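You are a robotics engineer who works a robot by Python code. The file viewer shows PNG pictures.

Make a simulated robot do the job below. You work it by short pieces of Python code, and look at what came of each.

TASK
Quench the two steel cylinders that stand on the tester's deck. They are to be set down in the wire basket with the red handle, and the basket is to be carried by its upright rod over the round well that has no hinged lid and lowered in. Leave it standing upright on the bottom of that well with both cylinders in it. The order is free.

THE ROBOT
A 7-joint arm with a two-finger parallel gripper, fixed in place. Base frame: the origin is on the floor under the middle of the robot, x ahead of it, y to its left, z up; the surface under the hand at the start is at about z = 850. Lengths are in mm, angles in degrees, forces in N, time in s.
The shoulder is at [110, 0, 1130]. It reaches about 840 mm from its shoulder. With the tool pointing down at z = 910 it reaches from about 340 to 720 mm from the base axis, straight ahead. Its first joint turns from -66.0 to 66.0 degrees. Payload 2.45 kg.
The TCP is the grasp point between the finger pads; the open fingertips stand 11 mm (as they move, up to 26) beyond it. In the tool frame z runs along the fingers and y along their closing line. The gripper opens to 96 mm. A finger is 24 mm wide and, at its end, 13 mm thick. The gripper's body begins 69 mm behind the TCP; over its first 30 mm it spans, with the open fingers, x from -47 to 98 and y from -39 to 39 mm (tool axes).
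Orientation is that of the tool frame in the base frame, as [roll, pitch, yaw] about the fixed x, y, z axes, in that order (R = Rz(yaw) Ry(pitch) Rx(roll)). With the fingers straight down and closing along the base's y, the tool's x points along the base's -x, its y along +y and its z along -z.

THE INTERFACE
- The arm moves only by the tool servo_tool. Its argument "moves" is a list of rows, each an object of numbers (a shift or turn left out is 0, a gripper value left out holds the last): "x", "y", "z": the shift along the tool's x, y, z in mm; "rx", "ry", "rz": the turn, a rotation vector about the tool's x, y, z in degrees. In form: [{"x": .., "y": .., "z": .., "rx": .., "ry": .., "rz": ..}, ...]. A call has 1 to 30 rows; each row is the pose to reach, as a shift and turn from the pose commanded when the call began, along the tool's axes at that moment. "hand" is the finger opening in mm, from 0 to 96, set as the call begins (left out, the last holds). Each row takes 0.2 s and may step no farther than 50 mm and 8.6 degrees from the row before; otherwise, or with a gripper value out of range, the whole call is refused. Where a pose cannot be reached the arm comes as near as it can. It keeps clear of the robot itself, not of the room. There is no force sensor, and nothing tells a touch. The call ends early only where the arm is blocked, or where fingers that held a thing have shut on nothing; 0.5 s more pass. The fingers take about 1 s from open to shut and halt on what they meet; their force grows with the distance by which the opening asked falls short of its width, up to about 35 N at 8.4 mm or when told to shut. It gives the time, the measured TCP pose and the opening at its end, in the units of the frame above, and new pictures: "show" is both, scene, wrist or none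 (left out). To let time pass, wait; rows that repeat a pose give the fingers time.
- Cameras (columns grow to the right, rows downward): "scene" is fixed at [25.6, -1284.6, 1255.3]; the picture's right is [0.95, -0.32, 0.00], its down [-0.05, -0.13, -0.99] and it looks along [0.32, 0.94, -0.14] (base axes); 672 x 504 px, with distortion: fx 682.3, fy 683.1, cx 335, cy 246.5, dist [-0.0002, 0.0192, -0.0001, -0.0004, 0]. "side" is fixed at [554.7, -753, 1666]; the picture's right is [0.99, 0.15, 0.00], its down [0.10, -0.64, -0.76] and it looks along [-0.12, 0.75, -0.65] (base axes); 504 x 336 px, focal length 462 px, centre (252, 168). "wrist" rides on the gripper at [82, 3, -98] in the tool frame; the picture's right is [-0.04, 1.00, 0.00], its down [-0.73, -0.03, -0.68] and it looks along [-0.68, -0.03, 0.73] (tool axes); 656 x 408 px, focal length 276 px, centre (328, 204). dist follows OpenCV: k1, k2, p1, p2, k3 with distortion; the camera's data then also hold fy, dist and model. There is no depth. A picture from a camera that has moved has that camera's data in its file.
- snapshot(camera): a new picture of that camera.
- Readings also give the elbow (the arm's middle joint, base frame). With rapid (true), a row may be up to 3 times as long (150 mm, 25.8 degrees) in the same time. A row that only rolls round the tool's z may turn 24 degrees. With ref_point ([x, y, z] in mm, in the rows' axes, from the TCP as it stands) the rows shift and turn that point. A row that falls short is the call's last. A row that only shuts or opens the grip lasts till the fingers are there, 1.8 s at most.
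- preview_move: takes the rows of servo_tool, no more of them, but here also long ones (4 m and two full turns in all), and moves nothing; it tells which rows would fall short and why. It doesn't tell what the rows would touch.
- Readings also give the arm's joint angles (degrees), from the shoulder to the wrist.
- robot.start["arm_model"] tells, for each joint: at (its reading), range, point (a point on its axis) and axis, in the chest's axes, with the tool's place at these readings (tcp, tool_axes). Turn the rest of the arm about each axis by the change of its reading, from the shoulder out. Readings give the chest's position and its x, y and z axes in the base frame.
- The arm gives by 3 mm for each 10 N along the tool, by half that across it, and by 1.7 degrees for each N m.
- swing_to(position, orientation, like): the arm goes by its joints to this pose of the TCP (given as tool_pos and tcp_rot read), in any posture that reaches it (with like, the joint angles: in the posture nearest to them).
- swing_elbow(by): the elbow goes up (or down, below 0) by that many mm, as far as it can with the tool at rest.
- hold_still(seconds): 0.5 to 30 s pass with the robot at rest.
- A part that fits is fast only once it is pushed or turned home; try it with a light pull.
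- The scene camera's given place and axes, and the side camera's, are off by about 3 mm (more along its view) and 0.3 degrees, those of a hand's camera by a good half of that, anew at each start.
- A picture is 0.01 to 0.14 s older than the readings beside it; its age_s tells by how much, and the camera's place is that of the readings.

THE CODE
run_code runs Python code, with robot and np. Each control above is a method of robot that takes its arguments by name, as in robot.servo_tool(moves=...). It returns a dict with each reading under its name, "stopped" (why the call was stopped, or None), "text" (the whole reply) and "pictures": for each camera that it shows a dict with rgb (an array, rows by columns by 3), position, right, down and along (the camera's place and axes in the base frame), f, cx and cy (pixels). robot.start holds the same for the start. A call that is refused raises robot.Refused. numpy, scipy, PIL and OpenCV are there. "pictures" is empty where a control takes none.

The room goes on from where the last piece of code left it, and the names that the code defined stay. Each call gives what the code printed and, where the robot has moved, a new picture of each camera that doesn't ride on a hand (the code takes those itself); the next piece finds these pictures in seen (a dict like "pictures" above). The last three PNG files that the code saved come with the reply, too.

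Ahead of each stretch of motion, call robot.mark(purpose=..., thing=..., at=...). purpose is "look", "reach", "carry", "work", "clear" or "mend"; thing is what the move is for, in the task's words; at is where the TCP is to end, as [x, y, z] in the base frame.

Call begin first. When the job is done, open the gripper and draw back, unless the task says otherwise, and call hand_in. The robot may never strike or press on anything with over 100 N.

Request:
begin()

```text
The code runs in /workdir/runs/start0.
t: 0.0
tool_pos: [390.9, -104.0, 1283.9]
tcp_rot: [180.0, 0.0, 179.9]
finger_gap: 96.0
joint angles: [18.2, -4.2, -1.8, 90.5, -0.1, 93.7, -20.0]
elbow: [117.2, -1.3, 1456.4]
chest position: [110.1, 0.7, 1129.8]
chest axes: [[1.0, 0.0, 0.0], [0.0, 1.0, 0.0], [0.0, 0.0, 1.0]]
at 0 s; pictures: scene, side
```

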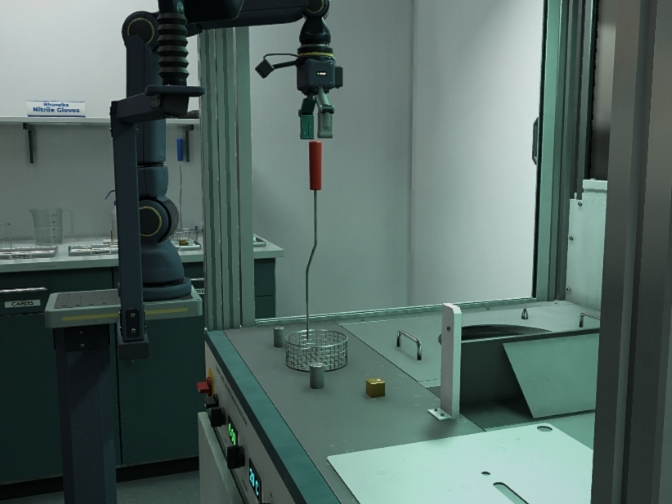

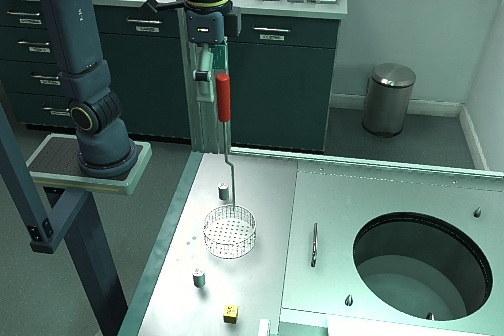

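```python
from PIL import Image
import cv2
print(robot.start.keys())
print(robot.start['arm_model'])
print(robot.start['text'])
P={}
for c in ['scene','side','wrist']:
    r=robot.snapshot(camera=c)
    P[c]=r['pictures'][c]
    print(c,{k:v for k,v in P[c].items() if k!='rgb'})
def save(p,name,s=2,box=None):
    im=Image.fromarray(p['rgb'])
    if box: im=im.crop(box)
    im.resize((int(im.width*s),int(im.height*s)),Image.BICUBIC).save(name)
save(P['scene'],'scene.png',2);save(P['side'],'side.png',3);save(P['wrist'],'wrist.png',2)
```

```text
dict_keys(['stopped', 'text', 't', 'tool_pos', 'tcp_rot', 'finger_gap', 'joint angles', 'elbow', 'chest position', 'chest axes', 'pictures', 'arm_model'])
{'at': [18.22, -4.23, -1.8, 90.47, -0.14, 93.74, -20.02], 'range': [[-64.0, 64.0], [-84.0, 118.0], [-147.0, 147.0], [2.0, 147.0], [-164.0, 164.0], [-115.0, 115.0], [-172.0, 172.0]], 'point': [[0.0, 0.0, -116.0], [0.0, 0.0, 0.0], [-6.8, 2.2, 96.5], [3.4, -2.0, 323.6], [91.0, -34.0, 357.5], [280.7, -103.2, 370.8], [280.7, -103.2, 305.8]], 'axis': [[0.0, 0.0, -1.0], [0.3127, 0.9498, 0.0], [-0.0701, 0.0231, 0.9973], [0.3423, 0.9396, 0.0023], [0.9375, -0.3417, 0.0655], [0.3424, 0.9395, -0.0002], [0.0002, -0.0003, -1.0]], 'slides': [False, False, False, False, False, False, False], 'tcp': [280.8, -103.2, 154.2], 'tool_axes': [[-1.0, 0.0002, -0.0002], [0.0002, 1.0, -0.0003], [0.0002, -0.0003, -1.0]]}
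t: 0.0
tool_pos: [390.9, -104.0, 1283.9]
tcp_rot: [180.0, 0.0, 179.9]
finger_gap: 96.0
joint angles: [18.2, -4.2, -1.8, 90.5, -0.1, 93.7, -20.0]
elbow: [117.2, -1.3, 1456.4]
chest position: [110.1, 0.7, 1129.8]
chest axes: [[1.0, 0.0, 0.0], [0.0, 1.0, 0.0], [0.0, 0.0, 1.0]]
scene {'position': array([   25.6, -1284.6,  1255.3]), 'right': array([ 0.9464, -0.3231,  0.    ]), 'down': array([-0.0458, -0.1342, -0.9899]), 'along': array([ 0.3199,  0.9368, -0.1418]), 'f': 682.3, 'cx': 335.0, 'cy': 246.5, 'fy': 683.1, 'dist': array([-0.0002,  0.0192, -0.0001, -0.0004,  0.    ]), 'model': 'radial', 'age_s': 0.061}
side {'position': array([ 554.7, -753. , 1666. ]), 'right': array([0.9882, 0.1529, 0.    ]), 'down': array([ 0.0995, -0.6428, -0.7595]), 'along': array([-0.1161,  0.7506, -0.6505]), 'f': 461.6, 'cx': 252.0, 'cy': 168.0, 'age_s': 0.086}
wrist {'position': array([ 308.4, -100. , 1381.8]), 'right': array([3.920e-02, 9.992e-01, 2.000e-04]), 'down': array([ 0.734 , -0.0289,  0.6786]), 'along': array([ 0.678 , -0.0264, -0.7346]), 'f': 276.5, 'cx': 328.0, 'cy': 204.0, 'age_s': 0.034}
at 0 s; pictures: scene.png, side.png, wrist.png
```

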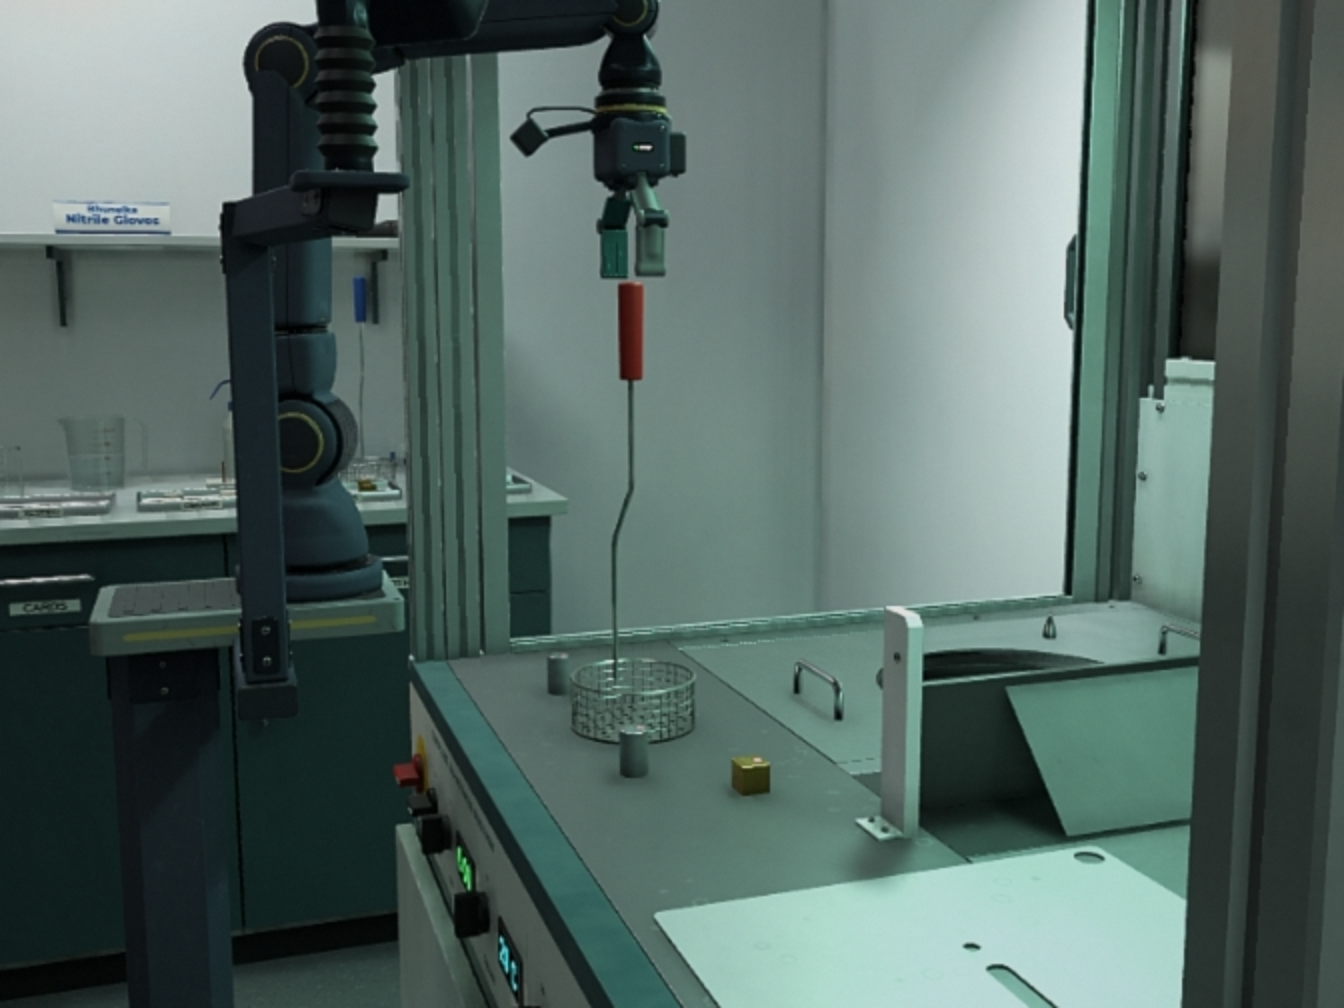

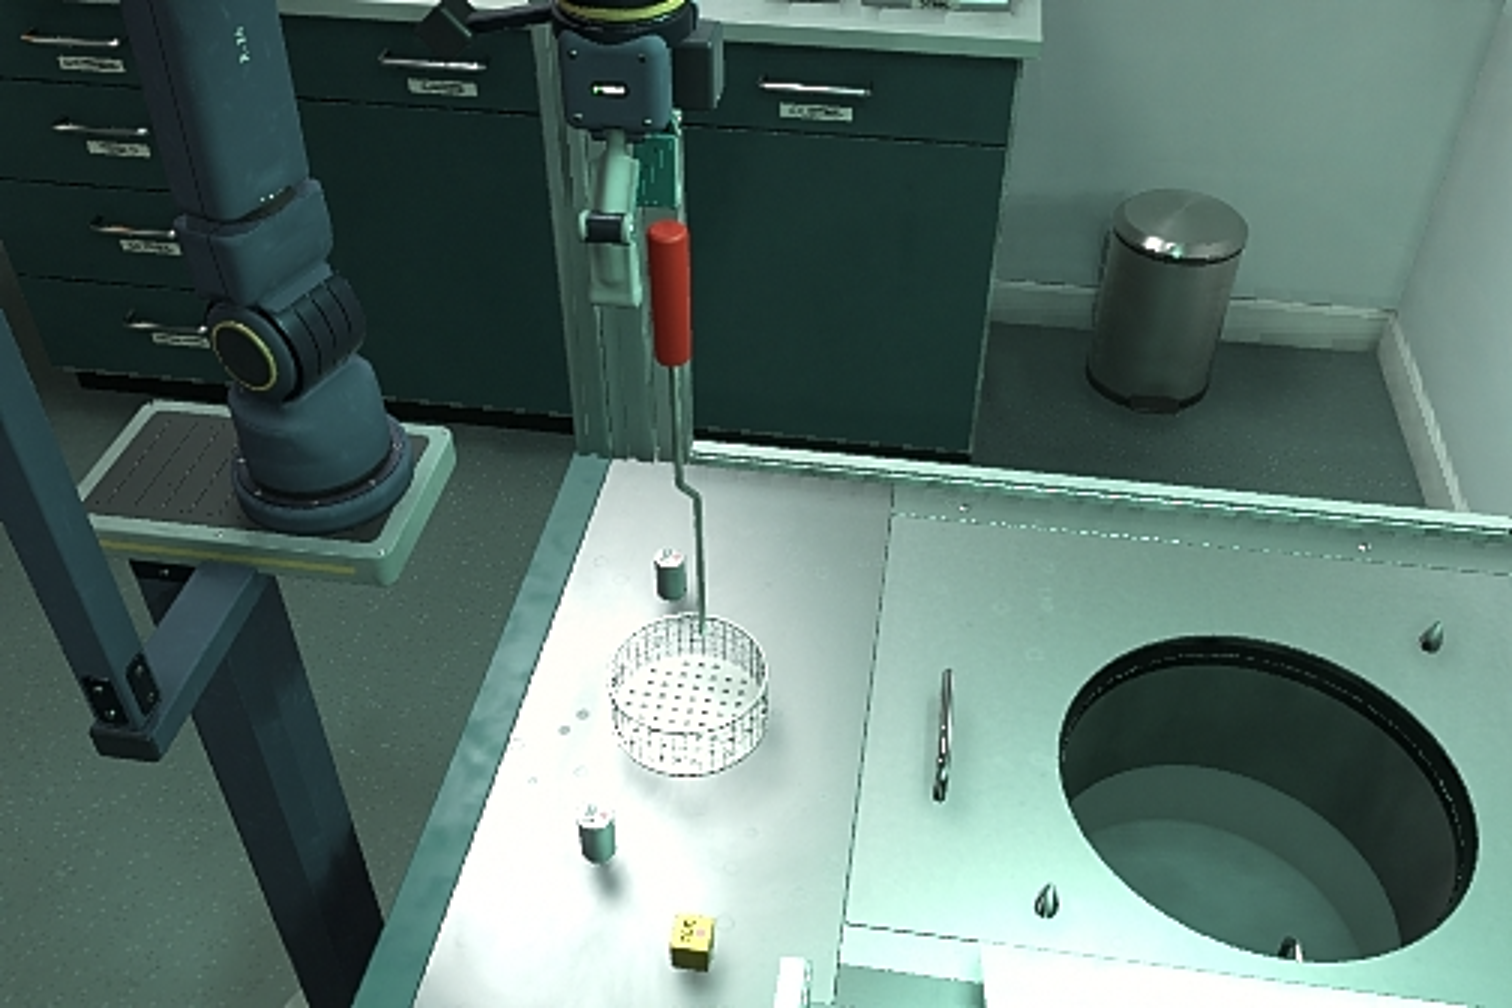

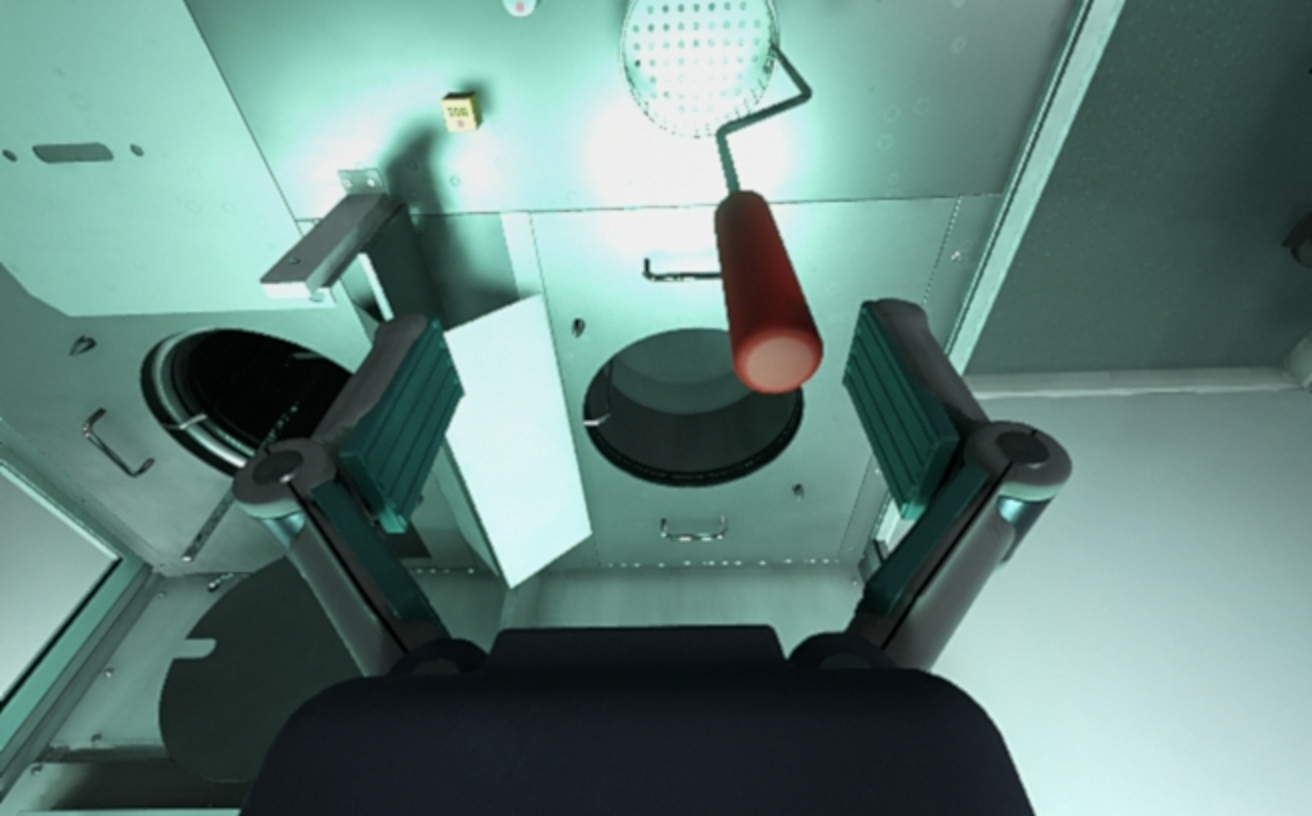

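```python
from PIL import ImageDraw
def crop(p,name,box,s,grid=10):
    im=Image.fromarray(p['rgb']).crop(box)
    im=im.resize((int(im.width*s),int(im.height*s)),Image.BICUBIC)
    d=ImageDraw.Draw(im)
    for x in range((box[0]//grid+1)*grid,box[2],grid):
        X=(x+0.5-box[0])*s; d.line([(X,0),(X,8)],fill=(255,0,255)); d.text((X-8,10),str(x),fill=(255,0,255))
    for y in range((box[1]//grid+1)*grid,box[3],grid):
        Y=(y+0.5-box[1])*s; d.line([(0,Y),(8,Y)],fill=(255,0,255)); d.text((10,Y-5),str(y),fill=(255,0,255))
    im.save(name); return im
crop(P['scene'],'a.png',(260,300,400,410),9)
crop(P['side'],'b.png',(170,170,290,330),7)
crop(P['side'],'c.png',(330,190,504,336),7)
```

```text
at 0 s; pictures: a.png, b.png, c.png
```

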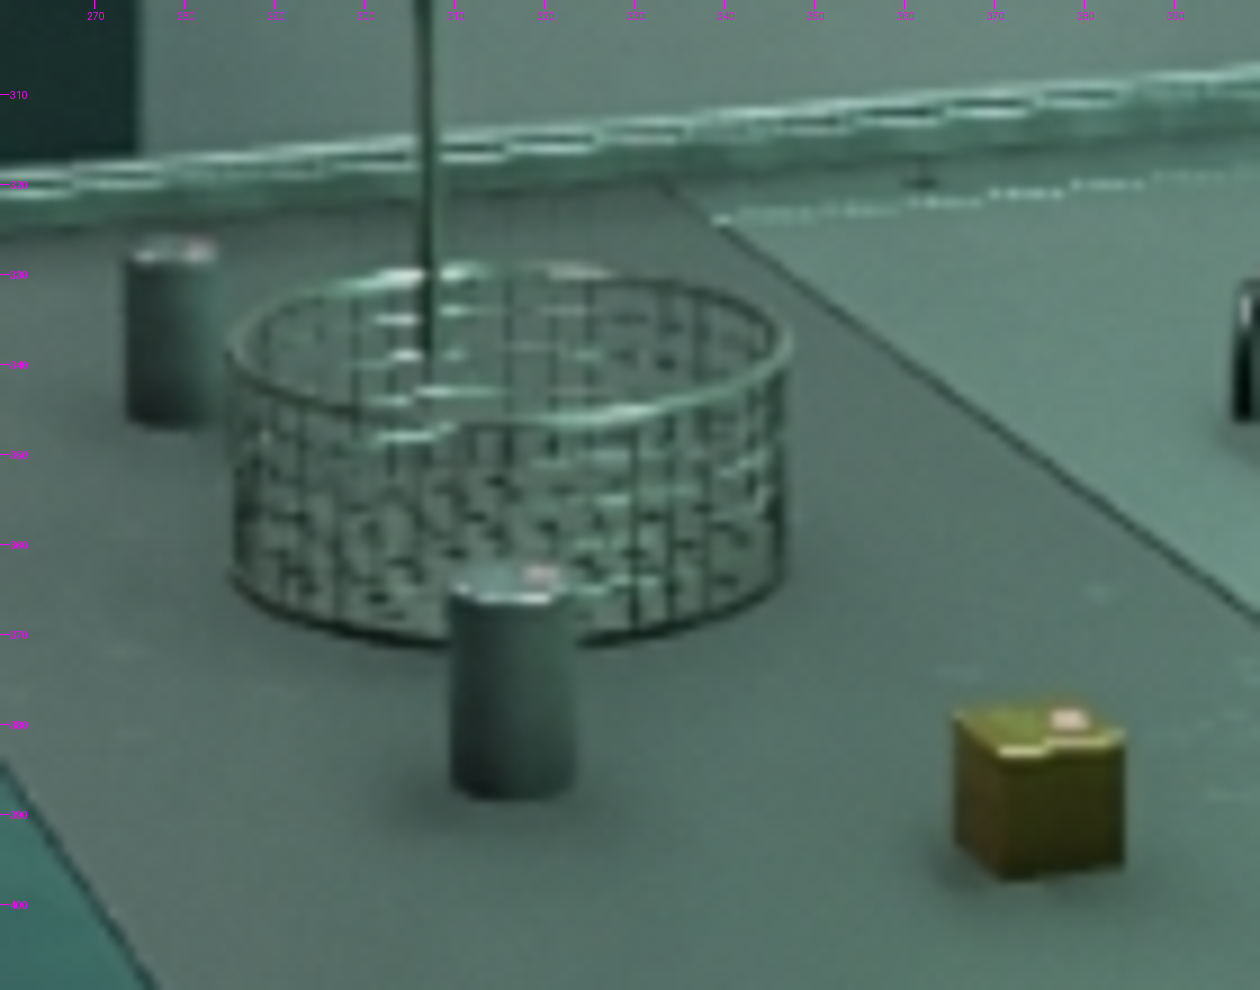

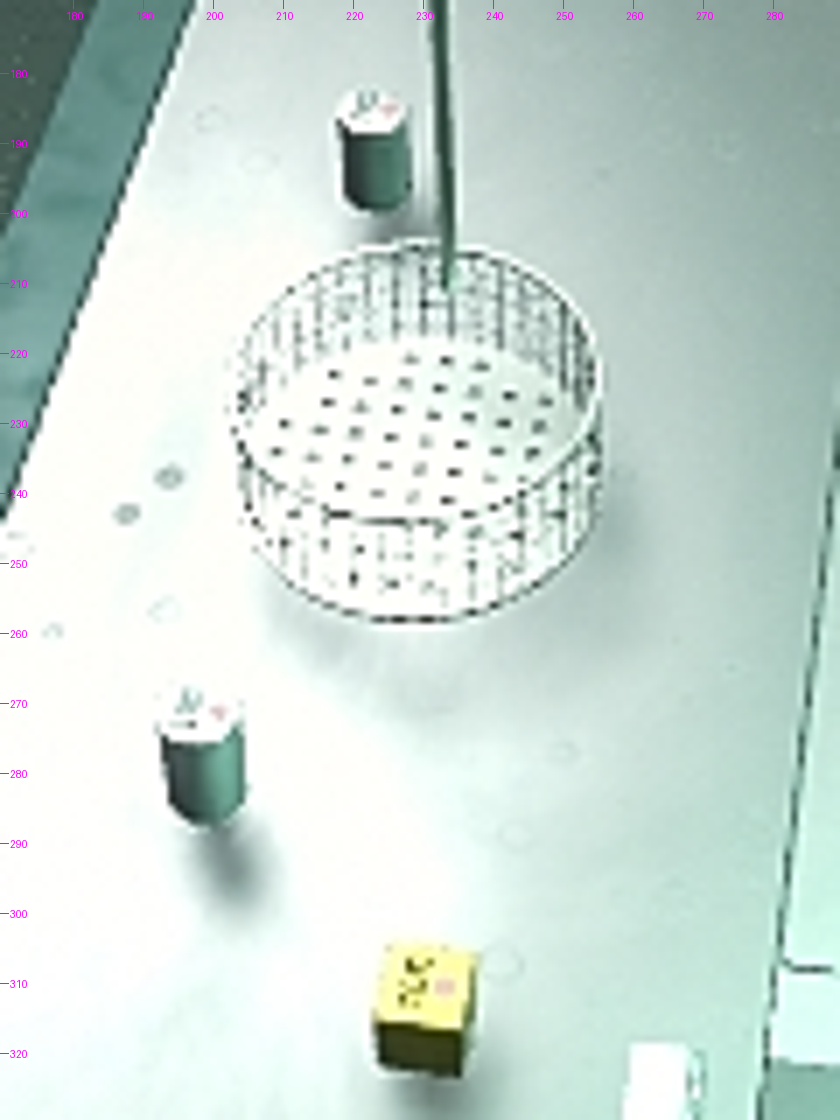

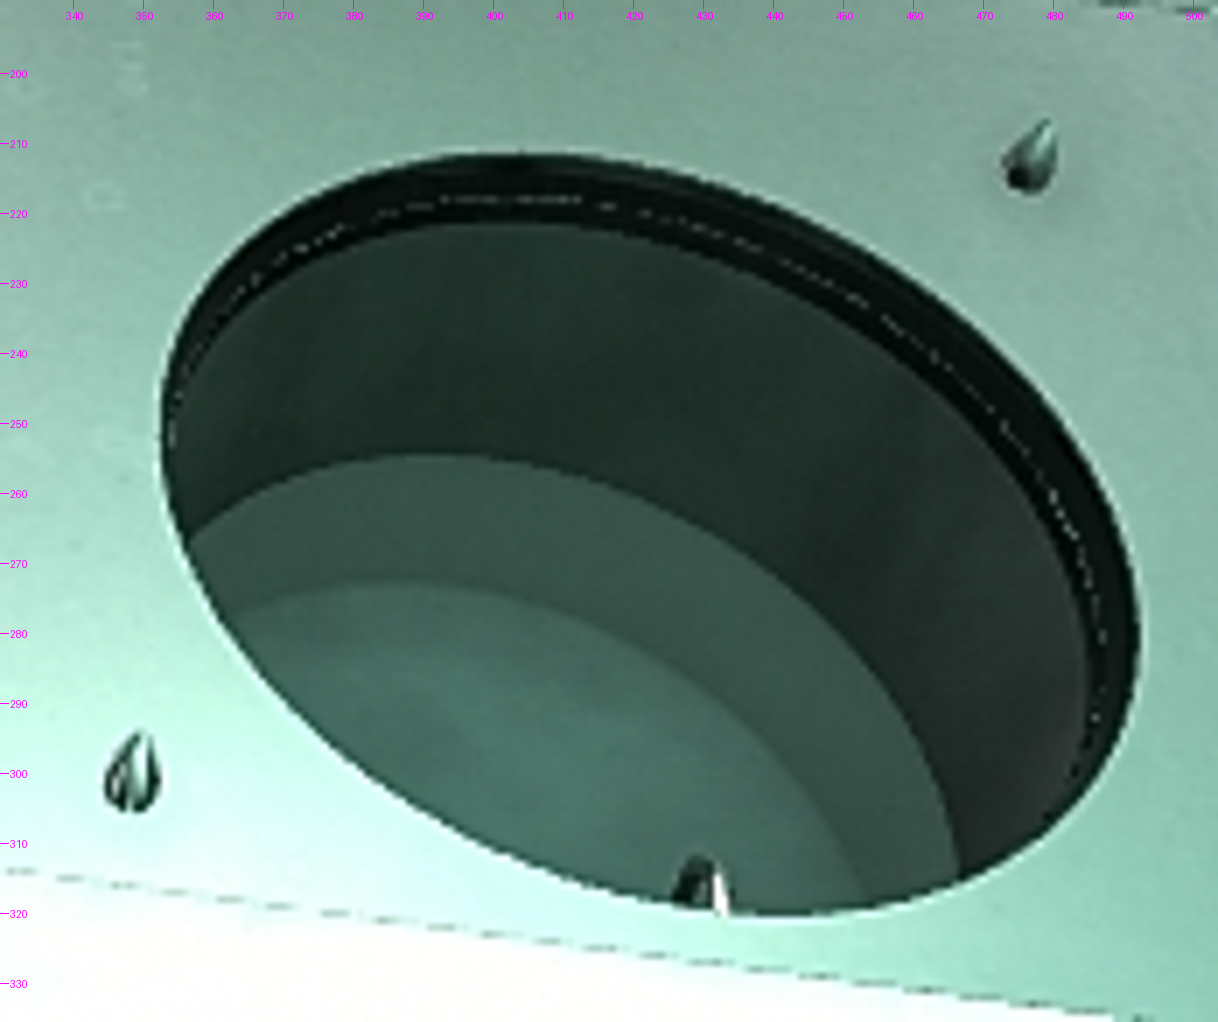

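```python
from scipy.optimize import least_squares
from scipy.spatial.transform import Rotation as Rot
def ray(p,u,v):
    x=(u-p['cx'])/p['f']; y=(v-p['cy'])/p.get('fy',p['f'])
    if 'dist' in p:
        K=np.array([[p['f'],0,p['cx']],[0,p['fy'],p['cy']],[0,0,1]])
        x,y=cv2.undistortPoints(np.array([[[u,v]]],float),K,np.array(p['dist']))[0,0]
    d=p['right']*x+p['down']*y+p['along']; return p['position'],d/np.linalg.norm(d)
def proj(p,X):
    X=np.atleast_2d(X)-p['position']
    x=X@p['right']/(X@p['along']); y=X@p['down']/(X@p['along'])
    if 'dist' in p:
        k1,k2,p1,p2,k3=p['dist']; r2=x*x+y*y; k=1+k1*r2+k2*r2*r2
        x,y=x*k+2*p1*x*y+p2*(r2+2*x*x), y*k+p1*(r2+2*y*y)+2*p2*x*y
    return np.c_[x*p['f']+p['cx'],y*p.get('fy',p['f'])+p['cy']]
def onz(p,u,v,z):
    o,d=ray(p,u,v); return o+d*(z-o[2])/d[2]
def tri(*obs):
    A=np.zeros((3,3));b=np.zeros(3);R=[]
    for p,u,v in obs:
        o,d=ray(p,u,v);M=np.eye(3)-np.outer(d,d);A+=M;b+=M@o;R.append((o,M))
    X=np.linalg.solve(A,b); return X.round(1),[round(float(np.linalg.norm(M@(X-o))),1) for o,M in R]
S,D,W=P['scene'],P['side'],P['wrist']
a=lambda X,Y:(S,260+X/9,300+Y/9)
b=lambda X,Y:(D,170+X/7,170+Y/7)
print('cyl far top',tri(a(172,250),b(372,110)))
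print('cyl near top',tri(a(511,583),b(199,715)))
print('dot far',tri(a(198,247),b(389,108)))
print('dot near',tri(a(540,574),b(218,712)),tri(a(540,574),b(218,712),(W,520/2,7/2)))
print('dot cube',tri(a(1068,718),b(444,987)),tri(a(1068,718),b(444,987),(W,461/2,123/2)))
print('basket rim',tri(a(510,345),b(415,383)))
print('basket bottom',tri(a(510,568),b(421,485)))
print('handle top',tri((S,631/2,284/2),(D,668/3,232/3)),tri((S,631/2,284/2),(D,668/3,232/3),(W,780/2,360/2)))
crop(P['scene'],'a.png',(280,100,360,290),6)
crop(P['side'],'b.png',(180,50,270,220),7)
crop(P['wrist'],'c.png',(230,0,430,260),5)
```

```text
cyl far top (array([359.2,  62.6, 888.7]), [4.0, 4.0])
cyl near top (array([ 360.3, -199.2,  888.6]), [3.0, 3.0])
dot far (array([365.4,  64. , 888.8]), [4.4, 4.4])
dot near (array([ 366.1, -198.3,  889.6]), [3.4, 3.4]) (array([ 364.9, -200. ,  890.5]), [4.0, 3.1, 2.1])
dot cube (array([ 446.1, -268.8,  875.1]), [3.7, 3.7]) (array([ 444.6, -269.7,  875.3]), [4.5, 3.3, 2.6])
basket rim (array([400.2, -69.7, 897.4]), [3.5, 3.5])
basket bottom (array([400.3, -69.4, 847.9]), [3.2, 3.2])
handle top (array([ 400.2,  -70.2, 1269.2]), [2.7, 2.7]) (array([ 399.5,  -70.8, 1268.6]), [2.9, 2.8, 1.8])
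at 0 s; pictures: a.png, b.png, c.png
```

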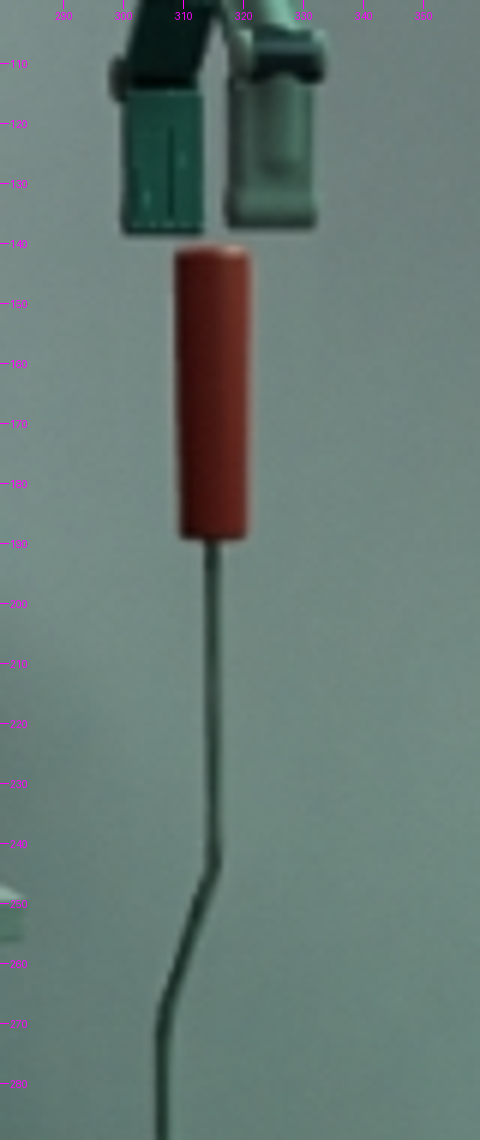

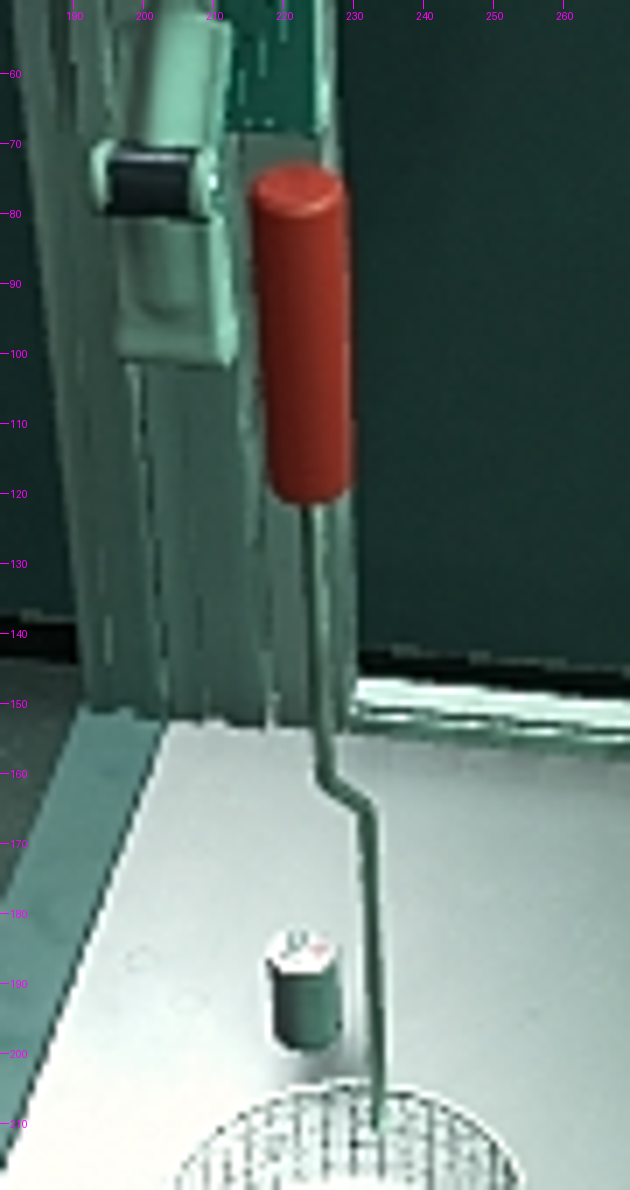

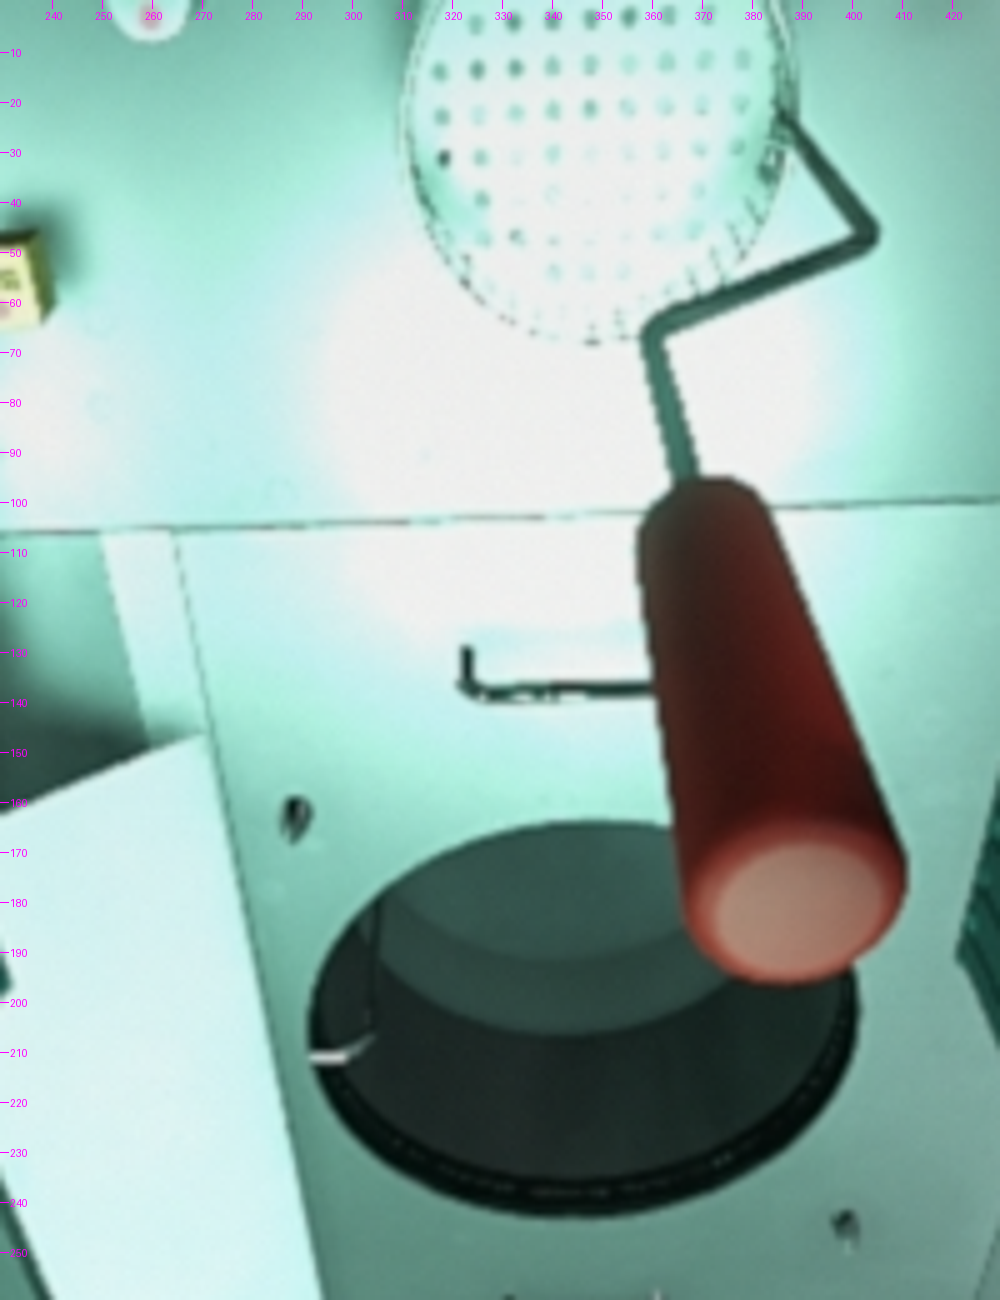

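```python
a2=lambda X,Y:(S,280+X/6,100+Y/6)
b2=lambda X,Y:(D,180+X/7,50+Y/7)
c2=lambda X,Y:(W,230+X/5,Y/5)
print('handle top',tri(a2(213,249),b2(299,190),c2(800,902)))
print('handle bot',tri(a2(213,539),b2(310,482)))
print('bend up',tri(a2(214,868),b2(325,778),c2(651,333)))
print('bend lo',tri(a2(163,1022),b2(367,810),c2(869,235)))
print('rod bot',tri(a(426,358),b2(379,1130)))
# radii
for n,(l,r),z in [('rim',(b(229,395),b(601,375)),898)]:
    print(n,onz(*l,z),onz(*r,z))
print('rim far/near',onz(*b(420,243),898),onz(*b(410,521),898))
dist=lambda X:(np.array(X)-S['position'])@S['along']
print('basket dia',(792-228)/9*dist([400,-70,898])/682.3)
print('cyl near dia',(575-449)/9*dist([360,-200,870])/682.3,'cyl far',(224-123)/9*dist([360,62,870])/682.3)
print('handle dia',(251-175)/6*dist([400,-70,1260])/682.3,(247-180)/6*dist([400,-70,1190])/682.3)
print('cyl bottoms',tri(a(513,783),b(207,800)),tri(a(174,415),b(377,190)))
c=lambda X,Y:(D,330+X/7,190+Y/7)
rim=[(161,430),(190,310),(260,230),(380,170),(520,152),(700,180),(850,243),(1000,362),(1100,500),(1140,640),(1110,760),(1030,845),(900,900),(780,916),(600,888),(450,828),(300,715),(200,570)]
def fitc(pts):
    pts=np.array(pts)[:,:2]
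    r=least_squares(lambda q:np.linalg.norm(pts-q[:2],axis=1)-q[2],[*pts.mean(0),100]); return r.x.round(1),np.abs(r.fun).max().round(1)
rimw=[(308,1030),(330,950),(400,880),(500,833),(600,820),(858,1010),(835,1090),(760,1165),(660,1208),(570,1218),(470,1203),(380,1155),(325,1095)]
for z in [845,850,855,860]:
    print(z,fitc([onz(*c(*q),z) for q in rim]),fitc([onz(*c2(*q),z) for q in rimw]))
liq=[(190,540),(280,482),(420,453),(560,472),(700,524),(830,620),(920,740),(960,870)]
bot=[(232,615),(310,590),(400,582),(520,597),(650,650),(760,735),(830,820),(868,900)]
inn=[(178,430),(230,325),(350,248),(510,222),(700,252),(850,325),(980,440),(1060,570),(1087,690)]
liqw=[(385,965),(450,1010),(560,1035),(660,1018),(730,978)]
botw=[(400,900),(470,945),(560,962),(630,950),(680,928)]
for n,pp,pw,zs in [('inner',inn,None,[830,820]),('liq',liq,liqw,[760,740,720,700,680]),('bot',bot,botw,[700,680,660,650,640,620,600])]:
    for z in zs: print(n,z,fitc([onz(*c(*q),z) for q in pp]), fitc([onz(*c2(*q),z) for q in pw]) if pw else '')
```

```text
handle top (array([ 399.5,  -71. , 1269.3]), [2.7, 2.6, 1.9])
handle bot (array([ 399.7,  -68.3, 1181.6]), [3.4, 3.4])
bend up (array([ 399.1,  -69.4, 1079.6]), [4.0, 4.3, 1.5])
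bend lo (array([ 398.3,  -13.6, 1020.8]), [4.0, 4.1, 2.5])
rod bot (array([399.5,  -9.4, 878.3]), [3.4, 3.4])
rim [339.70230328 -81.40801125 898.        ] [455.46832931 -54.81279345 898.        ]
rim far/near [386.9454642   -5.22554453 898.        ] [ 406.51072321 -123.35694156  898.        ]
basket dia 120.15991022521862
cyl near dia 24.164278645756998 cyl far 23.406713075056587
handle dia 23.33468779129415 20.733820523718794
cyl bottoms (array([ 360.1, -200.9,  849.3]), [2.9, 2.9]) (array([359.3,  62.9, 849.2]), [3.9, 3.9])
845 (array([825.5, -59.4, 148. ]), np.float64(2.6)) (array([824.3, -70.4, 145.6]), np.float64(1.9))
850 (array([823.9, -63.6, 147.1]), np.float64(2.6)) (array([819.5, -70.7, 144.3]), np.float64(1.8))
855 (array([822.2, -67.9, 146.2]), np.float64(2.5)) (array([814.7, -71. , 142.9]), np.float64(1.8))
860 (array([820.6, -72.1, 145.3]), np.float64(2.5)) (array([809.9, -71.2, 141.6]), np.float64(1.8))
inner 830 (array([821.7, -69.2, 139.1]), np.float64(1.2)) 
inner 820 (array([824.9, -61. , 140.7]), np.float64(1.2)) 
liq 760 (array([ 805.6, -111.6,  132.3]), np.float64(1.0)) (array([768.8, -73.3, 127.8]), np.float64(0.5))
liq 740 (array([811.2, -97.4, 135.2]), np.float64(1.0)) (array([783.7, -72.4, 131.9]), np.float64(0.5))
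liq 720 (array([816.7, -83.3, 138.1]), np.float64(1.1)) (array([798.5, -71.5, 136. ]), np.float64(0.6))
liq 700 (array([822.3, -69.1, 141. ]), np.float64(1.1)) (array([813.3, -70.7, 140.1]), np.float64(0.6))
liq 680 (array([827.8, -55. , 143.9]), np.float64(1.1)) (array([828.1, -69.8, 144.3]), np.float64(0.6))
bot 700 (array([ 802.7, -118.6,  129. ]), np.float64(0.8)) (array([766.1, -75. , 121.9]), np.float64(0.4))
bot 680 (array([ 807.8, -105.5,  131.7]), np.float64(0.8)) (array([779.6, -74.3, 125.5]), np.float64(0.5))
bot 660 (array([812.9, -92.4, 134.3]), np.float64(0.9)) (array([793. , -73.5, 129. ]), np.float64(0.5))
bot 650 (array([815.5, -85.8, 135.7]), np.float64(0.9)) (array([799.7, -73.2, 130.8]), np.float64(0.5))
bot 640 (array([818.1, -79.2, 137. ]), np.float64(0.9)) (array([806.4, -72.8, 132.6]), np.float64(0.5))
bot 620 (array([823.2, -66.1, 139.7]), np.float64(0.9)) (array([819.8, -72.1, 136.2]), np.float64(0.5))
bot 600 (array([828.3, -53. , 142.4]), np.float64(0.9)) (array([833.3, -71.3, 139.8]), np.float64(0.5))
at 0 s; pictures: none, as the robot has not moved
```

```python
def gam(p,g=0.55):
    q=dict(p); q['rgb']=(255*(p['rgb']/255.)**g).astype(np.uint8); return q
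crop(gam(S),'a.png',(110,0,370,160),5)
crop(gam(D),'b.png',(120,0,260,110),8)
crop(gam(S,0.7),'c.png',(380,0,672,504),2.5,20)
print(dist([391,-104,1400])/682.3)
print('front handle',tri((S,798/2,692/2),(D,944/3,712/3)),tri((S,839/2,718/2),(D,939/3,798/3),c2(467,648)), tri((S,838/2,684/2),c2(468,692)))
print('post top',tri((S,902/2,610/2),(W,287/2,290/2)))
print('frame post', onz(S,500/2,652/2,850), onz(S,415/2,660/2,850),onz(D,690/3,462/3,850),onz(D,578/3,457/3,850))
print('pedestal',tri((S,400/2,597/2),(D,388/3,560/3)))
print('probe',tri(c(700,865),c2(372,1040)))
```

```text
1.7622146856221603
front handle (array([590.5, -36.5, 853.3]), [0.9, 0.9]) (array([ 591.4, -120.1,  850.4]), [5.5, 3.7, 4.4]) (array([ 592.4, -120.6,  882.6]), [3.2, 3.2])
post top (array([ 515.7, -385.2, 1019.5]), [3.0, 3.0])
frame post [335.79032704 231.61914191 850.        ] [237.6647146  228.03447728 850.        ] [338.54129917 239.01031689 850.        ] [232.72842824 230.24379945 850.        ]
pedestal (array([183.3, -74.7, 990.2]), [0.2, 0.2])
probe (array([ 831.6, -184.6,  830.4]), [1.6, 1.6])
at 0 s; pictures: a.png, b.png, c.png
```

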